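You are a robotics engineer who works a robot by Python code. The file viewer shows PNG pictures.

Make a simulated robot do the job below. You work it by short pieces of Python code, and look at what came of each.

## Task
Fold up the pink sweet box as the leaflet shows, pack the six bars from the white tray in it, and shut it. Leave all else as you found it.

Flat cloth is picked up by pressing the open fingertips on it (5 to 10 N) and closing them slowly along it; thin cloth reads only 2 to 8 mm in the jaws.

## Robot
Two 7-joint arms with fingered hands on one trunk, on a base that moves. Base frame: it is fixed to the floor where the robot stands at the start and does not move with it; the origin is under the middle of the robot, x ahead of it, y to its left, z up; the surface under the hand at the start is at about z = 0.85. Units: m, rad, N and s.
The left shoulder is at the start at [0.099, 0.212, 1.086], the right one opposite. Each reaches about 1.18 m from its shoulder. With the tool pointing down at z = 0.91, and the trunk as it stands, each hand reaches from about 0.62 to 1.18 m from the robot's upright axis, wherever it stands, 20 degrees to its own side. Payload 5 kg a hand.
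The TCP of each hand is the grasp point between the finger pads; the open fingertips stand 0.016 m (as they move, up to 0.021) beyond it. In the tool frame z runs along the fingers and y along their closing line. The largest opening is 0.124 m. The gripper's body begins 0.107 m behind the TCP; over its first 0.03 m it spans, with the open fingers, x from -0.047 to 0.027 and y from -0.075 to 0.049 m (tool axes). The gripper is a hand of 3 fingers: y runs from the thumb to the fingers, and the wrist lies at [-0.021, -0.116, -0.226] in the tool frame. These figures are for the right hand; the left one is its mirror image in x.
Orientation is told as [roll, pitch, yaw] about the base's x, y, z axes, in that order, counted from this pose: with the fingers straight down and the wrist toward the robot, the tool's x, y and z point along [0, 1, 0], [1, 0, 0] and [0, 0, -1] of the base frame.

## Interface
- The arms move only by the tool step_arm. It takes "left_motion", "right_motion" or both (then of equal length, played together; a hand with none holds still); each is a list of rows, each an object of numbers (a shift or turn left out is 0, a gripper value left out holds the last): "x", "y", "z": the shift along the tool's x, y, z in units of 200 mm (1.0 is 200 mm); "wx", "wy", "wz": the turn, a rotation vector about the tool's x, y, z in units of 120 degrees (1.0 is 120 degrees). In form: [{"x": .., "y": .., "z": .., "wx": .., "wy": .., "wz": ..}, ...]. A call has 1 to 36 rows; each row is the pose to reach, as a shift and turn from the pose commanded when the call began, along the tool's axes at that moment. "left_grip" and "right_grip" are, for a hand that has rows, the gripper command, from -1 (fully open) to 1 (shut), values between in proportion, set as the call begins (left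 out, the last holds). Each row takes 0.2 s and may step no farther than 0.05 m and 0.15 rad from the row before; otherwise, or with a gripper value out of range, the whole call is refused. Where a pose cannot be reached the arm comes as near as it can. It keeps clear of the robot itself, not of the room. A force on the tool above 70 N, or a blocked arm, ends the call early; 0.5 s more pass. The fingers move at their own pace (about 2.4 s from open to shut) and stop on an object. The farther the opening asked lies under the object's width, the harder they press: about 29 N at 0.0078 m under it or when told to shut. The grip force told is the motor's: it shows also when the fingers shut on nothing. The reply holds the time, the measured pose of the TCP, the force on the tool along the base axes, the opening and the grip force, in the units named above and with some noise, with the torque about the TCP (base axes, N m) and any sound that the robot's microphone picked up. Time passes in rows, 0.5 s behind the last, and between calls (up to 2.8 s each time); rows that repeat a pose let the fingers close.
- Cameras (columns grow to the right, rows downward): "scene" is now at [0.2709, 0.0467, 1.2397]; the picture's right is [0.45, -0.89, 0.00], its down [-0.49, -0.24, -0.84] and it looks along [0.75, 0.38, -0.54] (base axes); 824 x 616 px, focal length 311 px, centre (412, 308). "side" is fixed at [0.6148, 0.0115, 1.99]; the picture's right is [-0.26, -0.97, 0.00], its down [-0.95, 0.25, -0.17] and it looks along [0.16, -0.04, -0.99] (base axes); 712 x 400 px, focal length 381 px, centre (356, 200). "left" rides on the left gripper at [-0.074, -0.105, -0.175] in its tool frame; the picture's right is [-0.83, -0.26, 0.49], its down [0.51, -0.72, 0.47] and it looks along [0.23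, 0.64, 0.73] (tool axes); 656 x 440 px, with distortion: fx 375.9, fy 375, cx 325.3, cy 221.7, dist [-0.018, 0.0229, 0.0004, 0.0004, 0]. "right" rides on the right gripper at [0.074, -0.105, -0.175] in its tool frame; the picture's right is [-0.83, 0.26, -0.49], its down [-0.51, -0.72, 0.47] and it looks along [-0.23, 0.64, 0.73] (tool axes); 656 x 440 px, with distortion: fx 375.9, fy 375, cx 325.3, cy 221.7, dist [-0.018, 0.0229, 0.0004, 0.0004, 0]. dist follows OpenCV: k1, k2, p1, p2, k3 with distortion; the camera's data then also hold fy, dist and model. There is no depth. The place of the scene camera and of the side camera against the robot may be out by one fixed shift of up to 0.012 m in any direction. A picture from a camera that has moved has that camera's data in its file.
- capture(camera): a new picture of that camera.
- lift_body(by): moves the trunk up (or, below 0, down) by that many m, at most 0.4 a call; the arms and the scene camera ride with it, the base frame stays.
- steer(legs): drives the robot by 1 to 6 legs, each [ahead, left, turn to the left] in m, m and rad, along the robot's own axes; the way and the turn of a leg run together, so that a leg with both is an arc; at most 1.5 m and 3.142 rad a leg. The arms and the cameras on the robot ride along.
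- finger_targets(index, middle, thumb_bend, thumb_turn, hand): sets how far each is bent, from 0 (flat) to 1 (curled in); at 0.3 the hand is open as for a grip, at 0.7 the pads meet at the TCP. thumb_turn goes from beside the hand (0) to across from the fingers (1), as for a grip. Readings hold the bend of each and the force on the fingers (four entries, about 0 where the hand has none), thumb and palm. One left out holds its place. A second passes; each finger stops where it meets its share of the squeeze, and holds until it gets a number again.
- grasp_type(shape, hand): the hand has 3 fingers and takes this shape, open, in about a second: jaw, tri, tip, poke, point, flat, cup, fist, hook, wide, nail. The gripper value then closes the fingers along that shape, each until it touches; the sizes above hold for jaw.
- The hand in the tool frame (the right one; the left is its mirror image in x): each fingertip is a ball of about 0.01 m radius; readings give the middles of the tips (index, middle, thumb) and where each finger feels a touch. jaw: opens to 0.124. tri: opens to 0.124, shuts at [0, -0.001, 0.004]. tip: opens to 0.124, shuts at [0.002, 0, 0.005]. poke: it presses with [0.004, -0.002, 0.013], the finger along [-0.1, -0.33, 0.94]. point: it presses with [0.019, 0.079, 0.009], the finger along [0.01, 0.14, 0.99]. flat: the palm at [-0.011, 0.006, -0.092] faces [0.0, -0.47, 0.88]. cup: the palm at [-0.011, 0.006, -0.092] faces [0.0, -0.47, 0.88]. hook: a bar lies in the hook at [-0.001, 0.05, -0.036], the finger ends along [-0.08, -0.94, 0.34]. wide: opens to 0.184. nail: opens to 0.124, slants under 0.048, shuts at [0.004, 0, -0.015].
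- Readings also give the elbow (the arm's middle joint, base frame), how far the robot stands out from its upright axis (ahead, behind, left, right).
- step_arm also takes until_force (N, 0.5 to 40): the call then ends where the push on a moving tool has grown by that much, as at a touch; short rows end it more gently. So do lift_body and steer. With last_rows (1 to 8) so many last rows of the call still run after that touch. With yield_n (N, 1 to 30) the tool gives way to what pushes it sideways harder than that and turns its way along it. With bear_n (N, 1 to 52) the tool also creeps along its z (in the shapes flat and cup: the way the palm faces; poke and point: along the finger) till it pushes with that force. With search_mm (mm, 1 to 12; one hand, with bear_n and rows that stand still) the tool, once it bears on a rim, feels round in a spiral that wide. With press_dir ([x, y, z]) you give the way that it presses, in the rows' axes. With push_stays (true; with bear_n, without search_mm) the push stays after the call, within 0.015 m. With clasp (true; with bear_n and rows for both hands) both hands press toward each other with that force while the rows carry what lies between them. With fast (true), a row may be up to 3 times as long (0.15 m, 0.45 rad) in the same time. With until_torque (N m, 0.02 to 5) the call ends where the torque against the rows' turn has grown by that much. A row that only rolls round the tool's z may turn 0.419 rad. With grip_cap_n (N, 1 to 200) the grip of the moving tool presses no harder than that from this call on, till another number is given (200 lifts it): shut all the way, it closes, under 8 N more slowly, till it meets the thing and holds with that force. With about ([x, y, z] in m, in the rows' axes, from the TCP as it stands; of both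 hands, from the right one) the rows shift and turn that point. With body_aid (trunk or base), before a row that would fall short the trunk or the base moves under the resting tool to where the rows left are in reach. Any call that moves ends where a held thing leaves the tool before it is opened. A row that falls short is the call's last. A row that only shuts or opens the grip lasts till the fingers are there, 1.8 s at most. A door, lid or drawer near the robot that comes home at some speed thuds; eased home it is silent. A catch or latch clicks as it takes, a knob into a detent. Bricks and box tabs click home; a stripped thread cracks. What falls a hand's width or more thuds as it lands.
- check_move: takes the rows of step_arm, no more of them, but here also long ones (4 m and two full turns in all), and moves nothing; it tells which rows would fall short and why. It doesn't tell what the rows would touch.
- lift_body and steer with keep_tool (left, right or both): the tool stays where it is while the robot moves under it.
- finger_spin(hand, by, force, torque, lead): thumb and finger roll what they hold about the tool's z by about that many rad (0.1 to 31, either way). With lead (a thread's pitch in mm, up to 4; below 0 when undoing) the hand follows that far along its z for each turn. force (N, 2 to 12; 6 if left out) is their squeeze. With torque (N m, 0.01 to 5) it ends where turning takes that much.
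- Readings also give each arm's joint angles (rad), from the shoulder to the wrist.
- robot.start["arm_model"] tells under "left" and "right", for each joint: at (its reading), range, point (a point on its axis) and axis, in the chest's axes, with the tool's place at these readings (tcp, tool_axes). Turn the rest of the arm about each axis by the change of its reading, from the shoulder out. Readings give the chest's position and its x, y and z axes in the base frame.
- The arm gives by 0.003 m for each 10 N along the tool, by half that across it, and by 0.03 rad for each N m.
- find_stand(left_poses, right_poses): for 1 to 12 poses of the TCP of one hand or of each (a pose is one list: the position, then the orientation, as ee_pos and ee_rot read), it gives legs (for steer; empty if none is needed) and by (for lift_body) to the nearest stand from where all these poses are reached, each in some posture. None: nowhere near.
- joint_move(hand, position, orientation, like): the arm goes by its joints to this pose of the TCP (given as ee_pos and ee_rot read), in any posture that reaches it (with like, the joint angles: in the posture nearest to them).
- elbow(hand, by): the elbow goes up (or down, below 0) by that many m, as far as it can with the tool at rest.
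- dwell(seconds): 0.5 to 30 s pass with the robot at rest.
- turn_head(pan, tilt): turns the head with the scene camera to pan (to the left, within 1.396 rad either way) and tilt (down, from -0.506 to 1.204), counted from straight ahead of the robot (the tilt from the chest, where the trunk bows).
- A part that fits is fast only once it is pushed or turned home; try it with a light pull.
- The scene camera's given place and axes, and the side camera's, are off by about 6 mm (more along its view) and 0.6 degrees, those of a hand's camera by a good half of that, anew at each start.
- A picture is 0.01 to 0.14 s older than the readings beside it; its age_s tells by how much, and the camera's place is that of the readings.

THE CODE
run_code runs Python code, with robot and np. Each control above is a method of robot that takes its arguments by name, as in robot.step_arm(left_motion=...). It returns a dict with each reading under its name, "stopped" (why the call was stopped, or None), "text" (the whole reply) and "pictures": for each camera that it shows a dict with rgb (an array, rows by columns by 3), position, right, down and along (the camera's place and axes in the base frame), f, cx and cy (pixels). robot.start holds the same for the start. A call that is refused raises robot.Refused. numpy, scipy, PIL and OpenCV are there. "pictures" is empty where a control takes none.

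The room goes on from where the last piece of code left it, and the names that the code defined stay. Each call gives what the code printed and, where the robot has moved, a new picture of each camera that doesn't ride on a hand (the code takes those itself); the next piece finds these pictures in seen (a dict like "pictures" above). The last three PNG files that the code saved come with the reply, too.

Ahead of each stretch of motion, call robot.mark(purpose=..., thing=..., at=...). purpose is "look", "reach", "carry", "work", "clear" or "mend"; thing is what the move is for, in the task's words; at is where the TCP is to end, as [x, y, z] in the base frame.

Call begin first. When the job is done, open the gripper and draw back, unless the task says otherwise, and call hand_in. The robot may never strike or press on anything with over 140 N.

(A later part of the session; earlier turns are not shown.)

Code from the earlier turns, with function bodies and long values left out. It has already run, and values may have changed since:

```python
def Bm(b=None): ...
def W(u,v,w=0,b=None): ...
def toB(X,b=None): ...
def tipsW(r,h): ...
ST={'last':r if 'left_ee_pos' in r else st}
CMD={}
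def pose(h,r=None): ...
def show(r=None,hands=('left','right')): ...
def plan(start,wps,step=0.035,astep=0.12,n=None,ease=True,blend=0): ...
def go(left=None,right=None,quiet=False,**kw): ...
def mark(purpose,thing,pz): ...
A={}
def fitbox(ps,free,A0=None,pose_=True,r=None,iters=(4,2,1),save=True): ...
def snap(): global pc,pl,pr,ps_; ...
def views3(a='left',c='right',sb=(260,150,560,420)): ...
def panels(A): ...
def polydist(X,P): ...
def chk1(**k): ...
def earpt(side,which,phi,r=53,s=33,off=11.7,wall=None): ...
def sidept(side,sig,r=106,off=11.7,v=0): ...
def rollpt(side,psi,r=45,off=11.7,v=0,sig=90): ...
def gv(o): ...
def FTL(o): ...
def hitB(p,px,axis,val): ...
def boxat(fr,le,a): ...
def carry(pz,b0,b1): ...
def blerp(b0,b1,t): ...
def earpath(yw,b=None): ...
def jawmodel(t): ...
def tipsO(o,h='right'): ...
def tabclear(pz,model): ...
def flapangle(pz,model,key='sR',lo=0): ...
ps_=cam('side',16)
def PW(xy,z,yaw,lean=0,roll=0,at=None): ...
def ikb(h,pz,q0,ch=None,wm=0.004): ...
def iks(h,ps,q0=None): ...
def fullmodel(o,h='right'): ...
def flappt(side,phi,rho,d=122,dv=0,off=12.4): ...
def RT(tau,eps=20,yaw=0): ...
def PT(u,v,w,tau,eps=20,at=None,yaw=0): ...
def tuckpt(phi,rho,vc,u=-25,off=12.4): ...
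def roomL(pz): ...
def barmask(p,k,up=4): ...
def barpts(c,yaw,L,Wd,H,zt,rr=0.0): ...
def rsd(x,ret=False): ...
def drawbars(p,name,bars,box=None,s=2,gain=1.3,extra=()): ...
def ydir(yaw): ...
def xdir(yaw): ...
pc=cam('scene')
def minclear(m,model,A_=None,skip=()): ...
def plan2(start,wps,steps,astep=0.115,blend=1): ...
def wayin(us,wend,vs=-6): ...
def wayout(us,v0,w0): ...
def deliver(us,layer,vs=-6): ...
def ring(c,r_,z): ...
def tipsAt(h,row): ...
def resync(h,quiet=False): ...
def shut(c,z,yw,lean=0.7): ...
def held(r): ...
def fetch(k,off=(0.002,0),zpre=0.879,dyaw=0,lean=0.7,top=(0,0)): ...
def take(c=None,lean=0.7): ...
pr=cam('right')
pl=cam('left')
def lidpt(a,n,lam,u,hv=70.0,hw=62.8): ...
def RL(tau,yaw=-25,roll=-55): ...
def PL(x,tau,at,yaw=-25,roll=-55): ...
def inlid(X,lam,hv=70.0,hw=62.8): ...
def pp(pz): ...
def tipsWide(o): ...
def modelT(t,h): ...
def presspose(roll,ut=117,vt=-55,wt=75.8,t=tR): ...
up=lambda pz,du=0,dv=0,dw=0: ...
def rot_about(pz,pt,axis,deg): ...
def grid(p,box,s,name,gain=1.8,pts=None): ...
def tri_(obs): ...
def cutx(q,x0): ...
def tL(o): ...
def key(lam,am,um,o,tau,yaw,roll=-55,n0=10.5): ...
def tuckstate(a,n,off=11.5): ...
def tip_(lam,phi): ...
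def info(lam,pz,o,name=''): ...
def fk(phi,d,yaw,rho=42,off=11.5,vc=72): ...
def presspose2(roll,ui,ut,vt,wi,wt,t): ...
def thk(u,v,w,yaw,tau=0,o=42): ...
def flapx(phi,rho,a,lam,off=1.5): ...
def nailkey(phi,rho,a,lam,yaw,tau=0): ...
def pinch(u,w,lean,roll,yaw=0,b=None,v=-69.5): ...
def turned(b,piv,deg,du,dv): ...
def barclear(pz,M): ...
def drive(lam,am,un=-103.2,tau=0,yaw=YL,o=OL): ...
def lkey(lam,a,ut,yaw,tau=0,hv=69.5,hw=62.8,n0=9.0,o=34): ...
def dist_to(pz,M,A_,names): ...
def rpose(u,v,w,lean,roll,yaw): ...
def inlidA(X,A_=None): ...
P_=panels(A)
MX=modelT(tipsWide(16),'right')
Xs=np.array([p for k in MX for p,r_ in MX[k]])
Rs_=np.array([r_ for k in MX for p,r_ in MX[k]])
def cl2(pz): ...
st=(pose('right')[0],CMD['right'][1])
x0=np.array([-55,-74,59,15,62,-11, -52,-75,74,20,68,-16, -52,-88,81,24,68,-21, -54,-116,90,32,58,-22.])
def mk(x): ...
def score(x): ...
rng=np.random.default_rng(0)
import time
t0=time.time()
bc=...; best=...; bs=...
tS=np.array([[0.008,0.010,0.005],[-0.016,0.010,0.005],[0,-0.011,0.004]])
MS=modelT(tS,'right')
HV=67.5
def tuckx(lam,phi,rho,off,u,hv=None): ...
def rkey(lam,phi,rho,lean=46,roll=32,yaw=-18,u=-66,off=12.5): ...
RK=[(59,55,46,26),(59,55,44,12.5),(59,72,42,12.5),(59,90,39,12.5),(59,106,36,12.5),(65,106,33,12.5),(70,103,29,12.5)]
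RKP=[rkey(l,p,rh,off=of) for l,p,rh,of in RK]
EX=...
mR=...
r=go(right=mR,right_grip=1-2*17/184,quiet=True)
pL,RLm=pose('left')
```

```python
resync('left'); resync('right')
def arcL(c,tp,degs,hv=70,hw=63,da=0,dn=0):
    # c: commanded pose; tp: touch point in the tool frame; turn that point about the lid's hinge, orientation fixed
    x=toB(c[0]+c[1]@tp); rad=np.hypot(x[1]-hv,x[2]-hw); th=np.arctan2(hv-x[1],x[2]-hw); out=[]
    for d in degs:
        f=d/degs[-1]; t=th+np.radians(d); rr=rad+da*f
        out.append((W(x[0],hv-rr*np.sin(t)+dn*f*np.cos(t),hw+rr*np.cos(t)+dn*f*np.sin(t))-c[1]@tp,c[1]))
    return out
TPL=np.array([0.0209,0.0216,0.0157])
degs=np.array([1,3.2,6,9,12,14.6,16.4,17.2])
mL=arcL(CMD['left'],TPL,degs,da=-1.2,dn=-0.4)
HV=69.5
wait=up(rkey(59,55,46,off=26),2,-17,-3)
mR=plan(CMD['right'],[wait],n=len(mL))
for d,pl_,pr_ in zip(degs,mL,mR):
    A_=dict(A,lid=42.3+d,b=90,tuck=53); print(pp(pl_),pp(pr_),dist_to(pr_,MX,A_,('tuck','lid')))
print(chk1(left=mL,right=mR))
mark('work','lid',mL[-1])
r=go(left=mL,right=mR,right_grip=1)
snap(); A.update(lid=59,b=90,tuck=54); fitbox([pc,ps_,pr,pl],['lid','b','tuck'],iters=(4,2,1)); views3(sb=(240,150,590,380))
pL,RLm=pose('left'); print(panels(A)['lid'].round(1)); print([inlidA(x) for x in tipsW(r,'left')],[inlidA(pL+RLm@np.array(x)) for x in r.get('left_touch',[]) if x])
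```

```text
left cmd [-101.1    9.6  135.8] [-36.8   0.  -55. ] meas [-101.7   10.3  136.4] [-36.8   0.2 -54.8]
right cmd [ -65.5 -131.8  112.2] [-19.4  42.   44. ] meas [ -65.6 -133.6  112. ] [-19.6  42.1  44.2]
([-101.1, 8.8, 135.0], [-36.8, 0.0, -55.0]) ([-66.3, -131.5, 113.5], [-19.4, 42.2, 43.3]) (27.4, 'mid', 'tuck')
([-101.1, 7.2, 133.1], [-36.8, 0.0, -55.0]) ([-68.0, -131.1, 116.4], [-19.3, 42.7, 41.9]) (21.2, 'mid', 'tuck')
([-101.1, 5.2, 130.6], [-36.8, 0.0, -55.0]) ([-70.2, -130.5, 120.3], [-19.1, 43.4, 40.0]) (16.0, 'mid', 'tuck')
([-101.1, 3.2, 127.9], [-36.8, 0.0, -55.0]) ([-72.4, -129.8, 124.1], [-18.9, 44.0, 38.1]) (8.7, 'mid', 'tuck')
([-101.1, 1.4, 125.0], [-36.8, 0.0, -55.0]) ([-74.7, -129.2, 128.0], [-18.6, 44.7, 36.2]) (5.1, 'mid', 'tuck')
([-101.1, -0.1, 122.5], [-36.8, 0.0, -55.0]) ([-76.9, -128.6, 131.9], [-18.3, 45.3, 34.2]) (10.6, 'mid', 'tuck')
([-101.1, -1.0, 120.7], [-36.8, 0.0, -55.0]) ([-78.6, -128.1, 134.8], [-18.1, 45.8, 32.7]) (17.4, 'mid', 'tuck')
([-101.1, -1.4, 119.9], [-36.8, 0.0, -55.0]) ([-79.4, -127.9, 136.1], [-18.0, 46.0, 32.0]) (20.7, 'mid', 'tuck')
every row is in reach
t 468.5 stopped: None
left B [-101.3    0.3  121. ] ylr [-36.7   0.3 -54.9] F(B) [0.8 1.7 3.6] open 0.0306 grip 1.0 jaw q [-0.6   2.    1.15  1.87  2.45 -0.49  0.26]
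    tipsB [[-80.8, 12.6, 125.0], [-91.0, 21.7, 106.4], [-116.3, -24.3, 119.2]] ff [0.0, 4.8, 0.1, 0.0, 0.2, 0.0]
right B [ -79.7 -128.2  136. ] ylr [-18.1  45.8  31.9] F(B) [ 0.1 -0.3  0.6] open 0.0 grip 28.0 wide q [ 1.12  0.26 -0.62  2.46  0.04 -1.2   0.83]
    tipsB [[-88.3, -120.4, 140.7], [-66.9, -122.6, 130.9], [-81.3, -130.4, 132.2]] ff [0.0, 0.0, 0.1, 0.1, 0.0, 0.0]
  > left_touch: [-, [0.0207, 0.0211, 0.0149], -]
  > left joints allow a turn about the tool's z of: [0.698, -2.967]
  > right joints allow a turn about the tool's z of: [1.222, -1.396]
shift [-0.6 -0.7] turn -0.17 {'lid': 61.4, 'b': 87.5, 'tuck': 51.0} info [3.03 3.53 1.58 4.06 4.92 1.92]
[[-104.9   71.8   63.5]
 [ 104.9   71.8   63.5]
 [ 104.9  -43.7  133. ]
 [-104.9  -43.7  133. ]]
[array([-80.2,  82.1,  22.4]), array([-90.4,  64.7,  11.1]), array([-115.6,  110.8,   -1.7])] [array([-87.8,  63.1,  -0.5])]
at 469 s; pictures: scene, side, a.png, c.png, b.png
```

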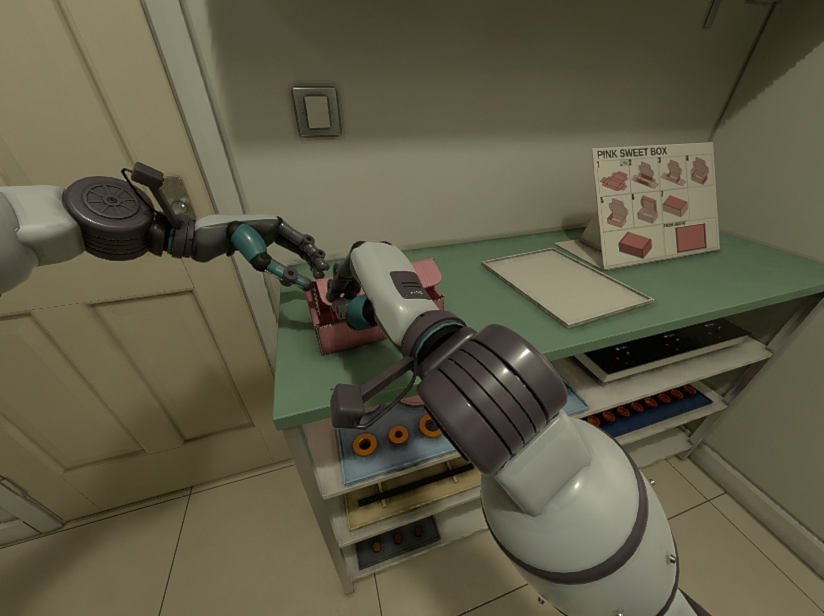

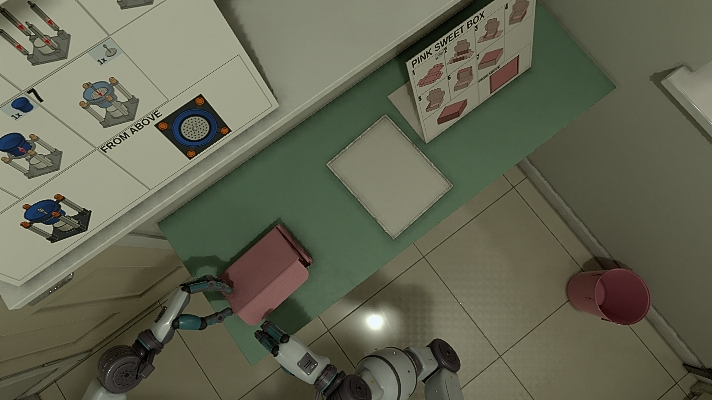

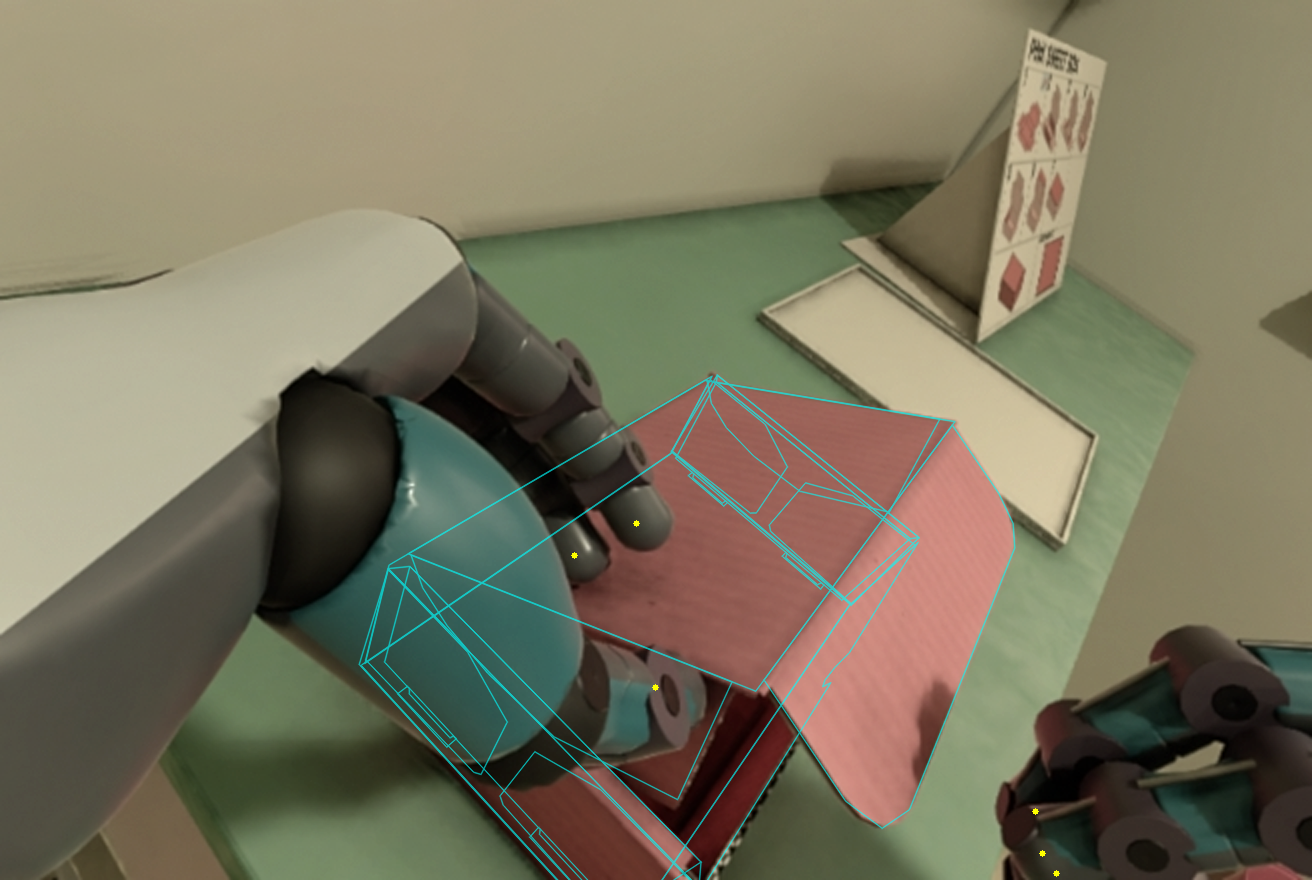

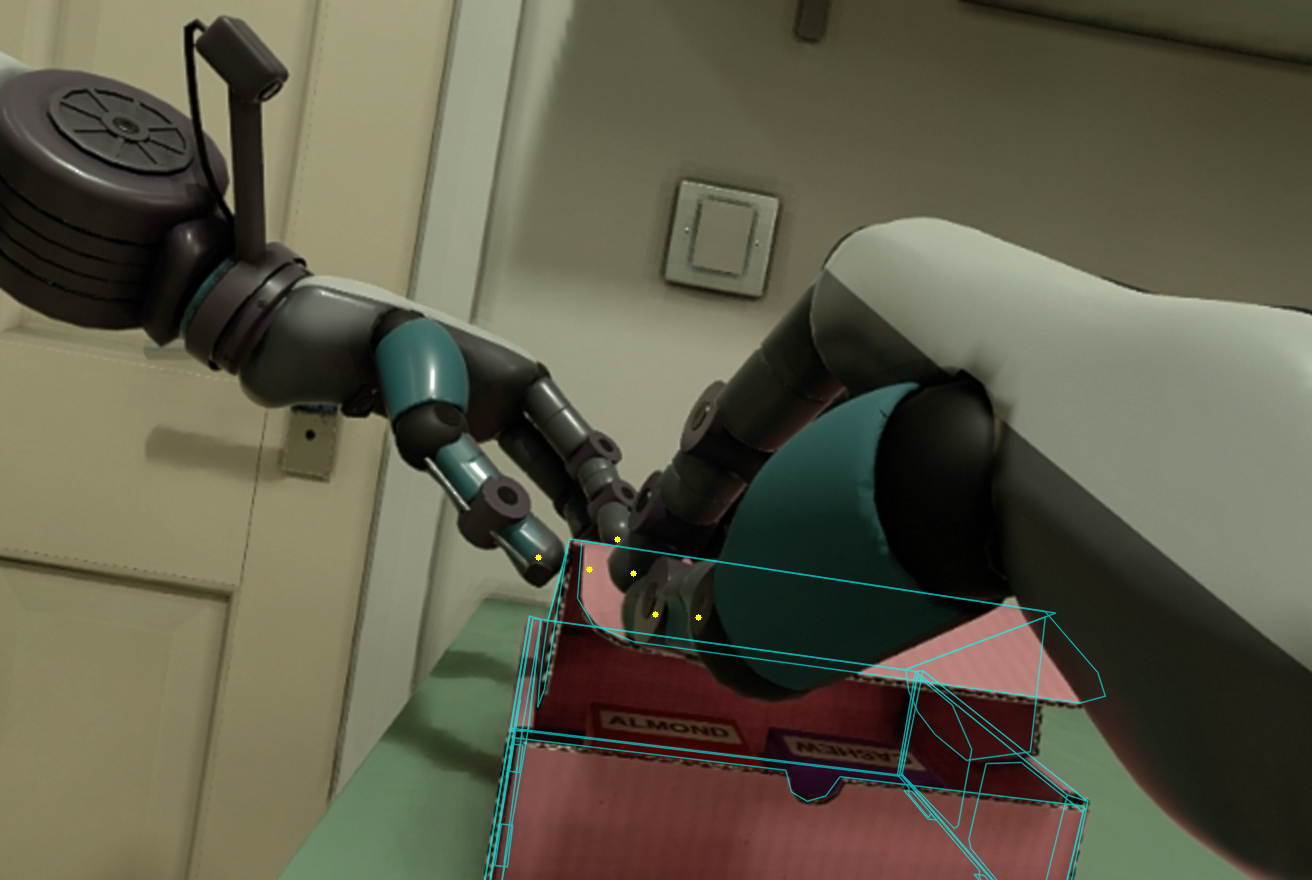

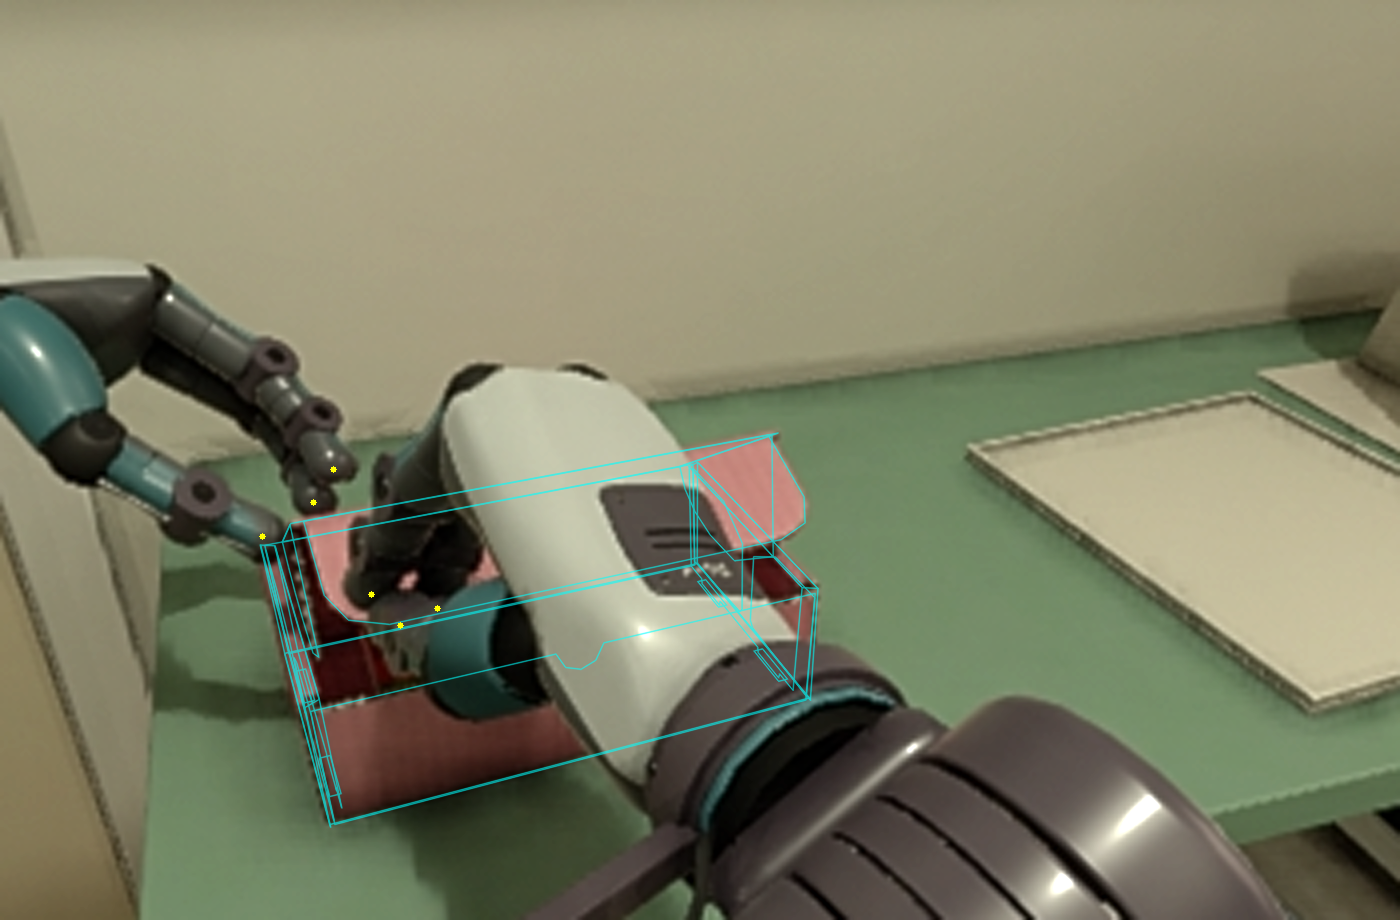

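```python
resync('right'); r=ST['last']; tS=np.array(r['right_fingertips']); print((tS*1000).round(1)); MS=modelT(tS,'right')
HV=72; LAM=58.8
def rkey(lam,phi,rho,lean=46,roll=32,yaw=-18,u=-66,off=1.5,hv=None):
    R=rpose(0,0,0,lean,roll,yaw)[1]; f=np.radians(lam+phi); nrm=Bm()@np.array([0,np.cos(f),np.sin(f)])
    cp=tS[1]+0.0115*(R.T@-nrm*0.45+np.array([0,0,0.62]))      # contact point near the middle finger's end
    p=W(*tuckx(lam,phi,rho,off,u,hv))-R@cp
    return p,R
RK=[(LAM,51,37,9),(LAM,51,36,1.5),(LAM,65,36,1.5),(LAM,80,35.5,1.5),(LAM,94,35,1.5),(LAM,106,35,1.0)]
RKP=[rkey(l,p,rh,off=of) for l,p,rh,of in RK]
for (l,p,rh,of),pz in zip(RK,RKP):
    A_=dict(A,tuck=p)
    print(l,p,pp(pz),toB(pz[0]+tS@pz[1].T).round(0).tolist(),[dist_to(pz,{k:MS[k]},A_,('tuck','lid'))[0] for k in('idx','mid','th')],dist_to(pz,MS,A_,('f','pL')))
mR=plan2(CMD['right'],RKP,[0.014,0.008,0.007,0.007,0.007,0.005],blend=1); print(len(mR),chk1(right=mR))
mark('work','tuck flap',mR[-1])
r=go(right=mR,quiet=True); show()
snap(); A.update(tuck=103); fitbox([pc,ps_,pr,pl],['lid','tuck'],iters=(4,2,1)); views3(sb=(240,150,590,380))
print(panels(A)['lid'].round(1),panels(A)['tuck'][4].round(1)); pR_,RR_=pose('right'); print([toB(pR_+RR_@np.array(x)).round(1) for x in r.get('right_touch',[]) if x])
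```

```text
right cmd [ -78.3 -127.5  136.1] [-17.8  46.   32. ] meas [ -78.7 -127.8  136. ] [-17.9  45.8  31.9]
[[  8.9   6.7   5.7]
 [-14.3   2.8   3.2]
 [  0.3  -4.5   1.1]]
58.8 51 ([-76.6, -94.2, 143.0], [-18.0, 46.0, 32.0]) [[-85.0, -86.0, 148.0], [-64.0, -89.0, 138.0], [-78.0, -96.0, 139.0]] [16.9, 8.4, 11.3] (64.8, 'mid', 'f')
58.8 51 ([-76.6, -90.7, 136.3], [-18.0, 46.0, 32.0]) [[-85.0, -83.0, 141.0], [-64.0, -85.0, 131.0], [-78.0, -93.0, 132.0]] [9.4, 0.9, 3.8] (57.5, 'mid', 'f')
58.8 65 ([-76.6, -88.2, 127.7], [-18.0, 46.0, 32.0]) [[-85.0, -80.0, 132.0], [-64.0, -83.0, 123.0], [-78.0, -90.0, 124.0]] [8.6, 1.6, 6.1] (48.6, 'mid', 'f')
58.8 80 ([-76.6, -83.0, 119.9], [-18.0, 46.0, 32.0]) [[-85.0, -75.0, 125.0], [-64.0, -77.0, 115.0], [-78.0, -85.0, 116.0]] [6.8, 1.9, 7.7] (40.1, 'mid', 'f')
58.8 94 ([-76.6, -76.6, 114.1], [-18.0, 46.0, 32.0]) [[-85.0, -69.0, 119.0], [-64.0, -71.0, 109.0], [-78.0, -79.0, 110.0]] [4.4, 1.8, 8.4] (34.0, 'mid', 'f')
58.8 106 ([-76.6, -69.8, 110.0], [-18.0, 46.0, 32.0]) [[-85.0, -62.0, 115.0], [-64.0, -64.0, 105.0], [-78.0, -72.0, 106.0]] [1.4, 0.9, 7.8] (30.2, 'th', 'f')
10 every row is in reach
t 470.9 stopped: None
left B [-99.5  -0.5 120.4] ylr [-36.6   0.1 -54.9] F(B) [-0.9  1.1  0.5] open 0.0332 grip 0.4 jaw q [-0.6   2.    1.15  1.87  2.45 -0.49  0.27]
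    tipsB [[-76.4, 15.9, 125.1], [-87.5, 23.8, 105.7], [-114.0, -25.0, 118.2]] ff [0.0, 1.1, 0.1, 0.1, 0.2, 0.0]
right B [-77.4 -71.2 111.6] ylr [-18.   45.7  31.9] F(B) [ 0.1 -3.4  2.2] open 0.0 grip 27.7 wide q [ 1.13  0.24 -0.63  2.32  0.03 -1.07  0.83]
    tipsB [[-86.0, -63.4, 116.3], [-64.8, -67.3, 106.6], [-79.0, -73.4, 107.8]] ff [0.0, 0.1, 0.0, 0.1, 0.0, 0.1]
  > left_touch: [-, [0.0219, 0.0236, 0.0156], -]
  > right joints allow a turn about the tool's z of: [1.571, -1.222]
shift [1.  3.6] turn -0.32 {'lid': 64.0, 'tuck': 89.2} info [2.81 2.53 1.48 2.4  1.28]
[[-104.9   71.8   63.5]
 [ 104.9   71.8   63.5]
 [ 104.9  -46.7  127.8]
 [-104.9  -46.7  127.8]] [ 80.4 -74.9  77.3]
[]
at 471 s; pictures: scene, side, a.png, c.png, b.png
```

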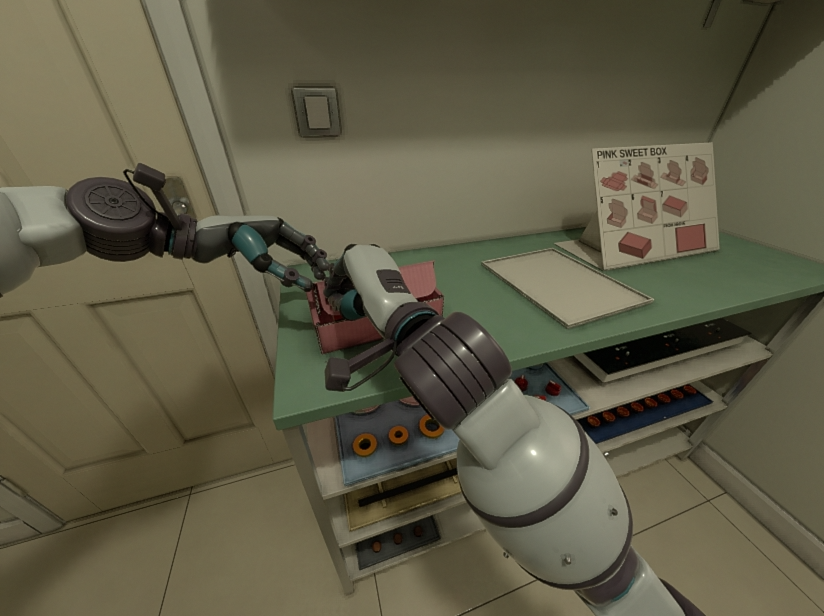

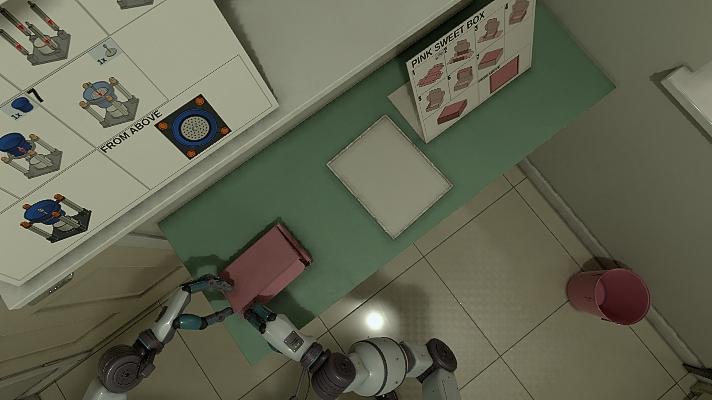

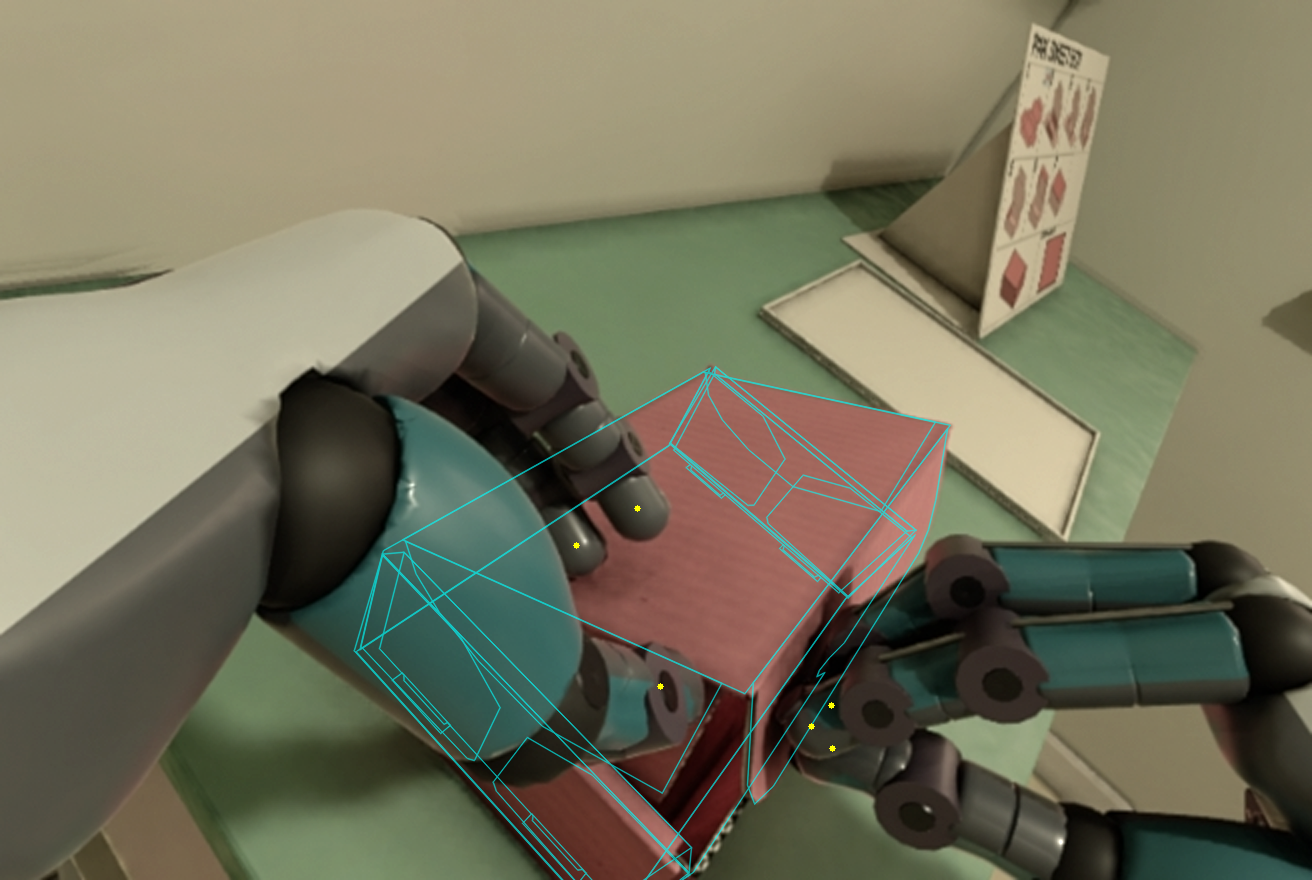

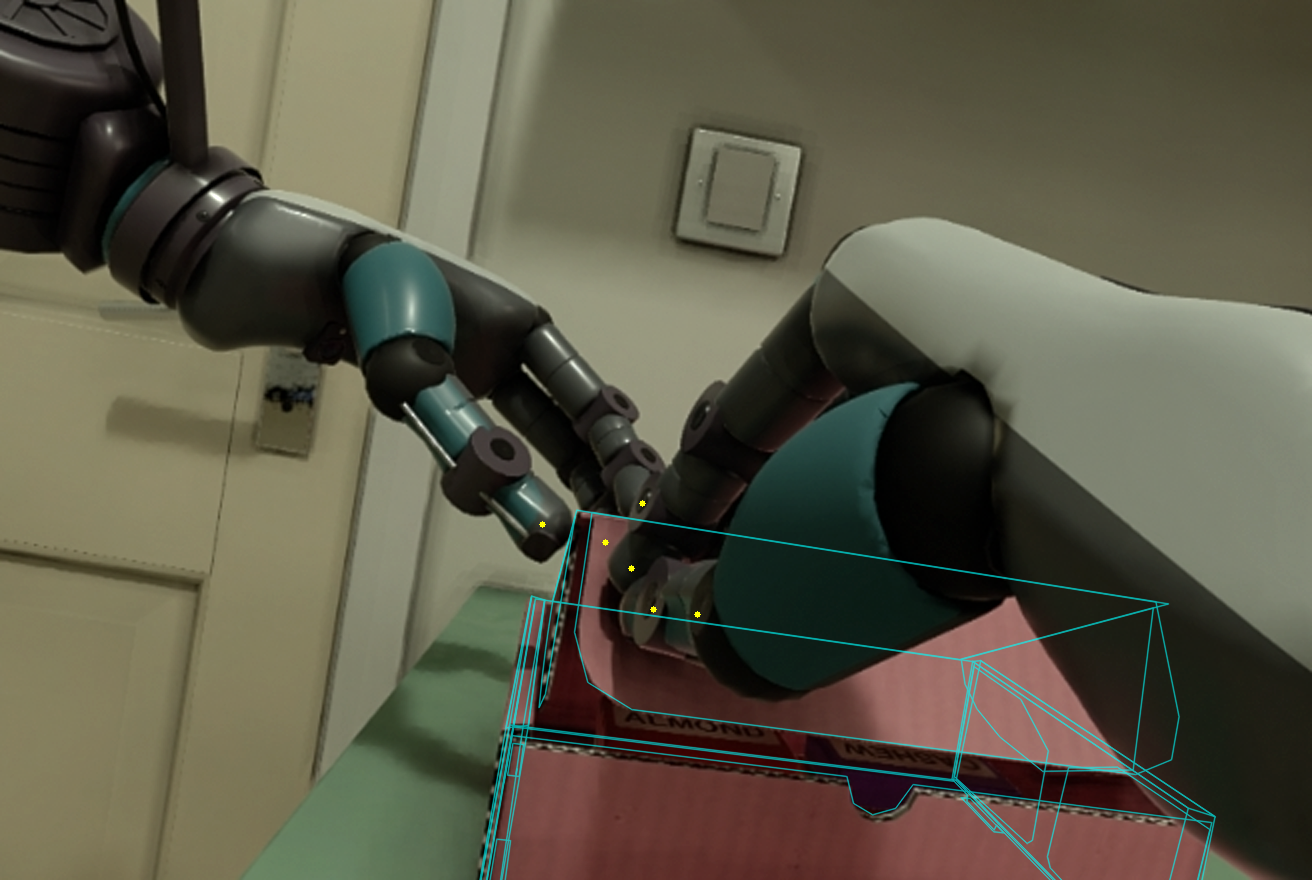

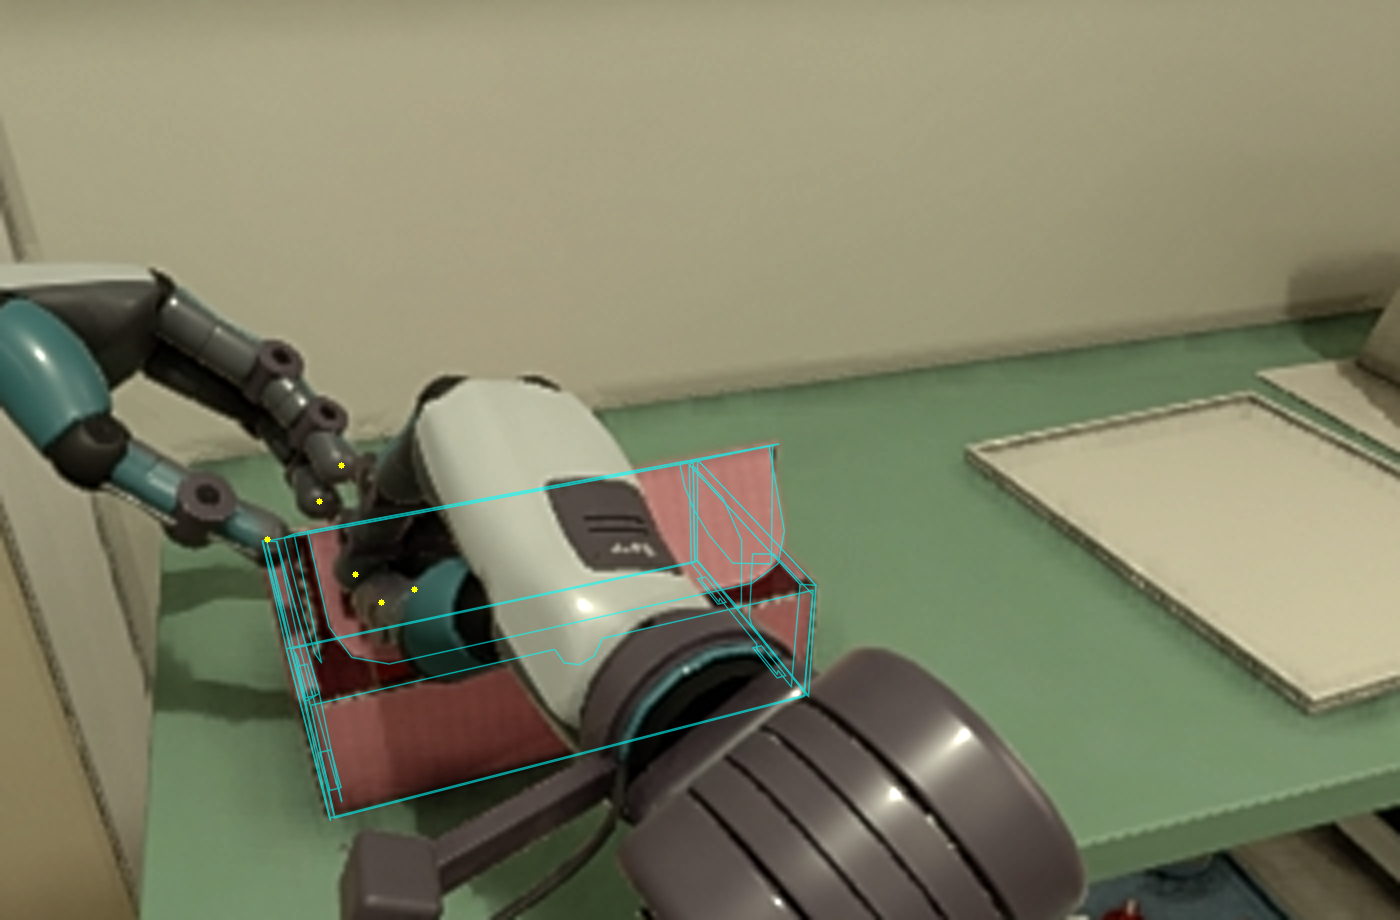

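```python
resync('right'); resync('left')
c=CMD['right']; cpW=c[0]+c[1]@(tS[1]+np.array([0,0.003,0.011]))
e=up(rot_about(c,cpW,Bm()[:,0],7),0,11.5,-0.8)
mR=plan(c,[e],n=4,ease=False)
A_=dict(A,lid=A['lid']-0.7,tuck=108); print([dist_to(e,{k:MS[k]},A_,('tuck','lid'))[0] for k in('idx','mid','th')],chk1(right=mR))
mark('work','tuck flap',mR[-1])
r=go(right=mR,quiet=True); show()
snap(); A.update(tuck=105); fitbox([pc,ps_,pr,pl],['lid','tuck'],iters=(4,2,1)); views3(sb=(240,150,590,380))
print(panels(A)['lid'].round(1),panels(A)['tuck'][4].round(1))
```

```text
right cmd [-77.2 -73.8 110. ] [-17.7  46.   32. ] meas [-78.  -75.2 111.6] [-17.7  45.7  31.9]
left cmd [-101.2   -5.   119.9] [-36.3   0.  -55. ] meas [-100.5   -4.7  120.4] [-36.2   0.1 -54.9]
[-4.5, -5.7, 1.2] every row is in reach
t 472.6 stopped: stopped in row 4 (left hand): the held thing left the tool; the commanded pose is now the measured one
left B [-101.8   -4.9  121.4] ylr [-36.1   0.7 -54.8] F(B) [0.5 1.1 1.9] open 0.034 grip 0.1 jaw q [-0.6   2.    1.15  1.87  2.45 -0.48  0.27]
    tipsB [[-78.9, 11.7, 126.3], [-89.9, 19.7, 107.0], [-116.1, -29.5, 118.9]] ff [0.1, 0.9, 0.0, 0.0, 0.0, 0.0]
right B [-76.4 -65.6 107.6] ylr [-20.3  52.3  35.3] F(B) [ 0.7 -2.2  1.1] open 0.0 grip 28.0 wide q [ 1.06  0.24 -0.63  2.29 -0.06 -0.88  0.83]
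    tipsB [[-85.0, -58.5, 113.2], [-63.4, -60.5, 102.8], [-78.0, -67.4, 103.6]] ff [0.0, 0.1, 0.1, 0.0, 0.0, 0.1]
  > left_touch: [-, [0.0214, 0.0234, 0.0153], -]
  > right joints allow a turn about the tool's z of: [1.745, -5.585]
  > stopped in row 4 (left hand): the held thing left the tool; the commanded pose is now the measured one
shift [0.4 9.6] turn 0.38 {'lid': 65.1, 'tuck': 91.2} info [2.71 2.51 1.39 2.02 1.3 ]
[[-104.9   71.8   63.5]
 [ 104.9   71.8   63.5]
 [ 104.9  -47.9  125.5]
 [-104.9  -47.9  125.5]] [ 80.4 -73.4  73.6]
at 473 s; pictures: scene, side, a.png, c.png, b.png
```

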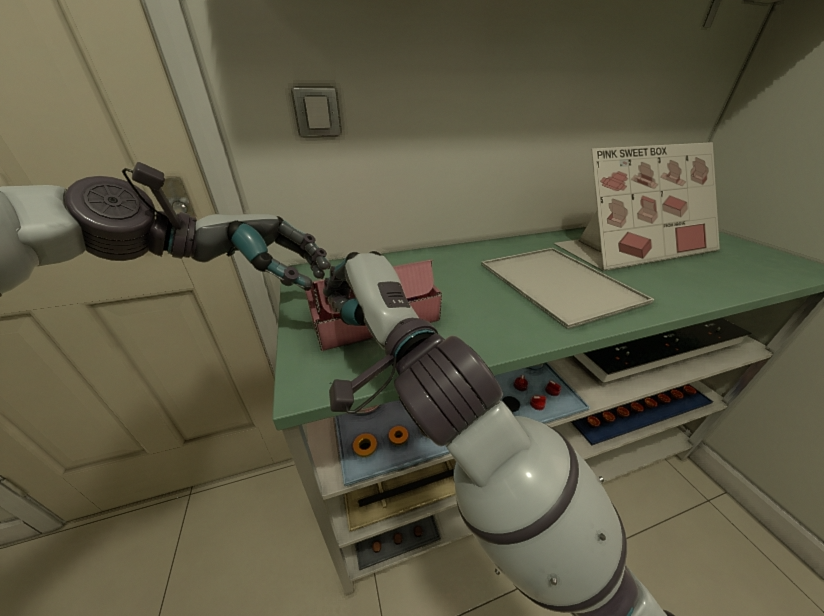

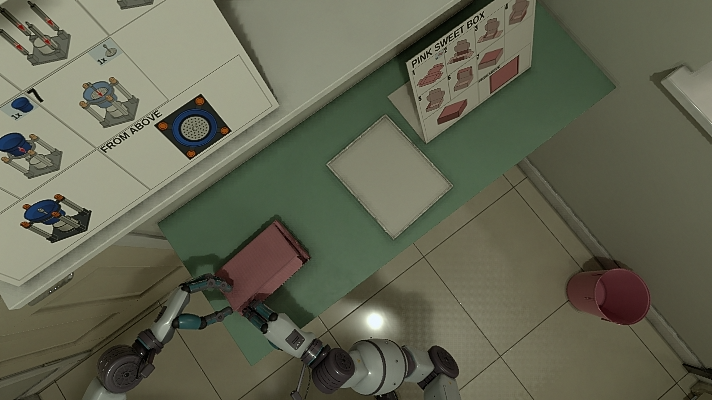

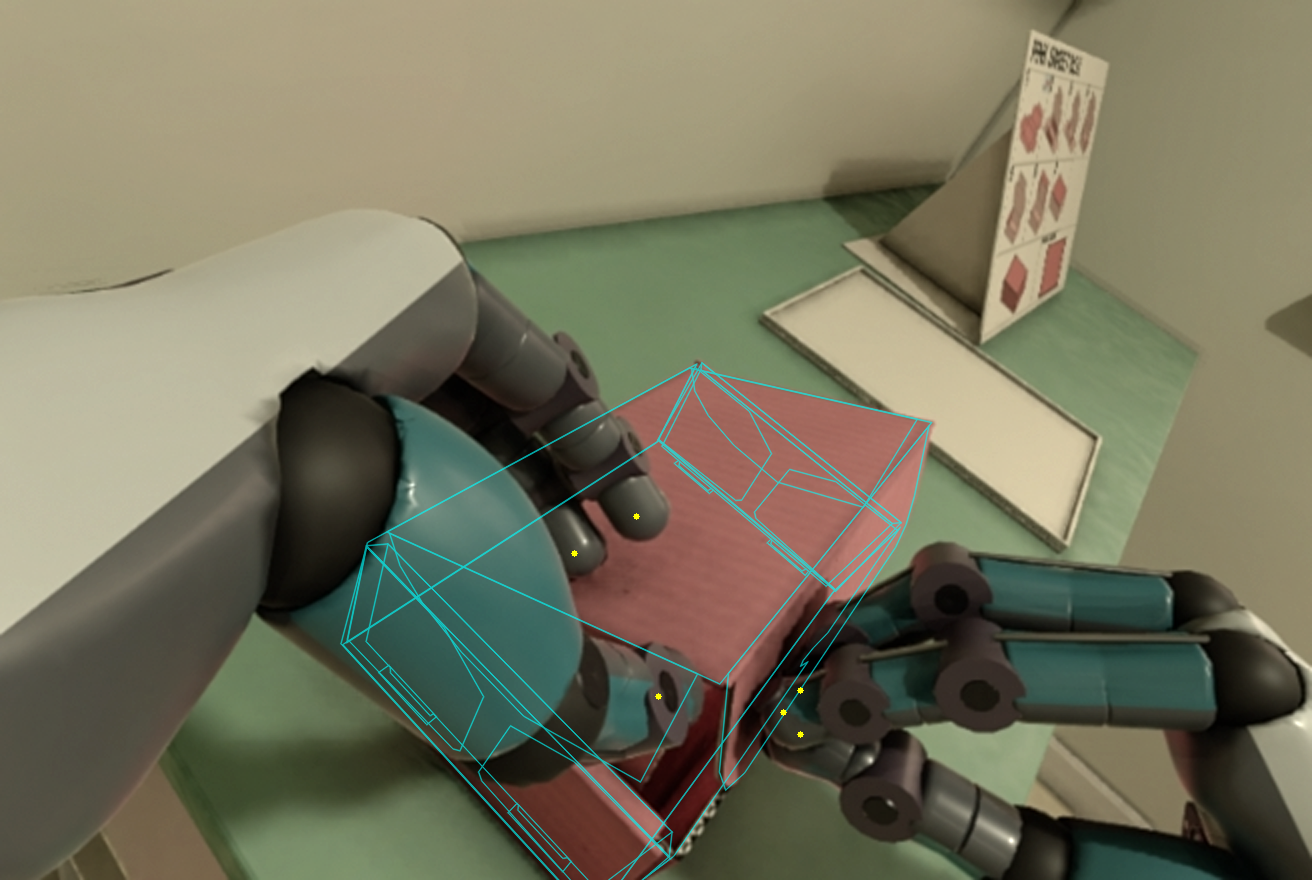

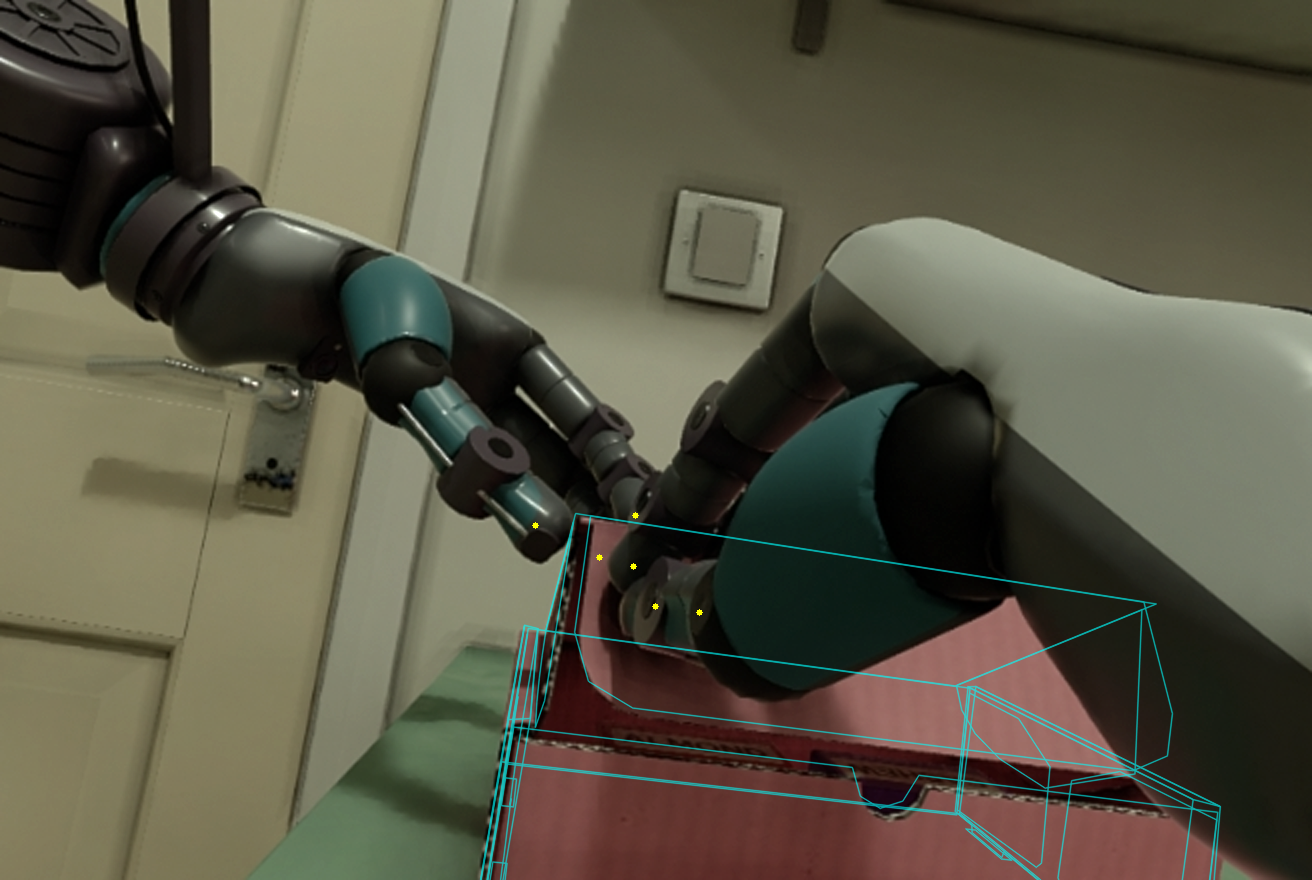

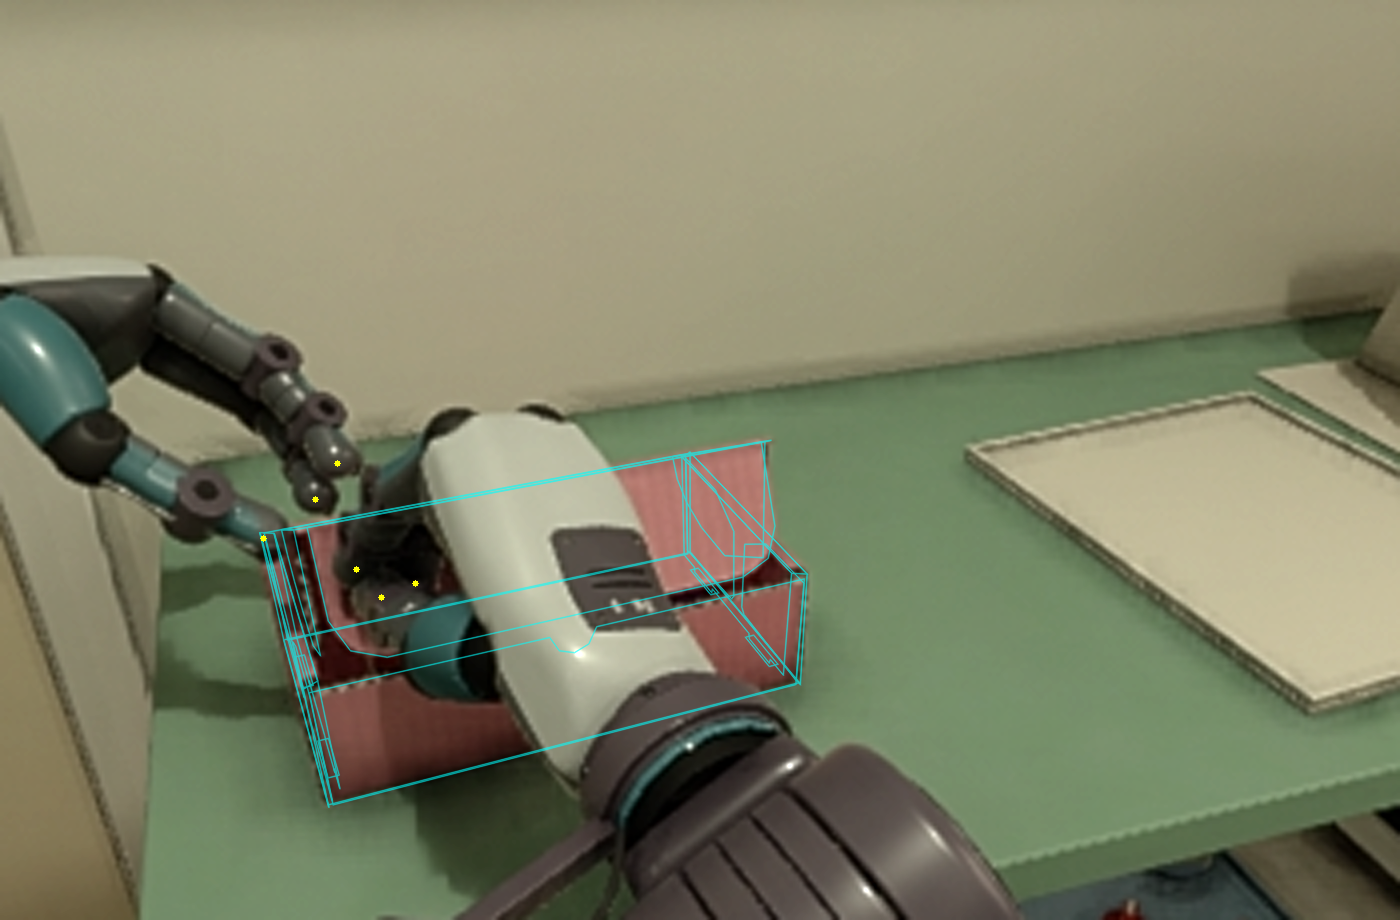

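```python
resync('right'); resync('left')
cR=CMD['right']; cL=CMD['left']
mR=[up(cR,0,0.8,1.5),up(cR,0,2.8,3.0),up(cR,0,5.5,3.8),up(cR,0,8,4.2),up(cR,0,9.5,4.3)]
mL=[up(cL,0,-0.5,-1.5),up(cL,0,-1,-2.5),up(cL,0,-1.5,-2.8),up(cL,0,-2,-2.8),up(cL,0,-2,-2.8)]
print(chk1(left=mL,right=mR))
mark('work','tuck flap',mR[-1])
r=go(left=mL,right=mR,quiet=True); show()
snap(); A.update(tuck=100,f=86); fitbox([pc,ps_,pr,pl],['lid','tuck'],iters=(4,2,1)); views3(sb=(240,150,590,380))
print(panels(A)['lid'].round(1),panels(A)['tuck'][4].round(1))
```

```text
right cmd [-77.5 -74.1 106.6] [-20.6  52.3  35.3] meas [-77.3 -74.7 107.6] [-20.7  52.3  35.3]
left cmd [-101.9  -12.7  121.3] [-36.5   0.4 -54.8] meas [-102.3  -13.8  121.4] [-36.5   0.7 -54.8]
every row is in reach
t 473.9 stopped: None
left B [-103.   -14.8  118.2] ylr [-36.4   0.7 -54.7] F(B) [-0.2  3.   3.8] open 0.0336 grip 0.1 jaw q [-0.6   2.    1.15  1.87  2.45 -0.48  0.26]
    tipsB [[-80.0, 1.7, 123.1], [-90.2, 9.5, 102.6], [-117.4, -39.3, 115.6]] ff [0.1, 3.9, 0.0, 0.1, 0.0, 0.0]
right B [-77.3 -66.3 111.4] ylr [-20.6  52.1  35.3] F(B) [ 0.1 -4.2  0.7] open 0.0 grip 27.6 wide q [ 1.08  0.23 -0.63  2.27 -0.05 -0.88  0.83]
    tipsB [[-85.9, -59.0, 117.0], [-63.9, -62.3, 105.6], [-78.9, -68.0, 107.4]] ff [0.1, 0.0, 0.0, 0.1, 0.1, 0.0]
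  > left_touch: [-, [0.0218, 0.0241, 0.0158], -]
  > left joints allow a turn about the tool's z of: [0.698, -2.967]
  > right joints allow a turn about the tool's z of: [1.745, -5.585]
shift [-0.1 13. ] turn 1.08 {'lid': 70.5, 'tuck': 77.3} info [2.71 2.49 1.52 2.28 1.18]
[[-104.9   71.8   63.5]
 [ 104.9   71.8   63.5]
 [ 104.9  -53.2  113.9]
 [-104.9  -53.2  113.9]] [ 80.4 -86.1  66.3]
at 474 s; pictures: scene, side, a.png, c.png, b.png
```

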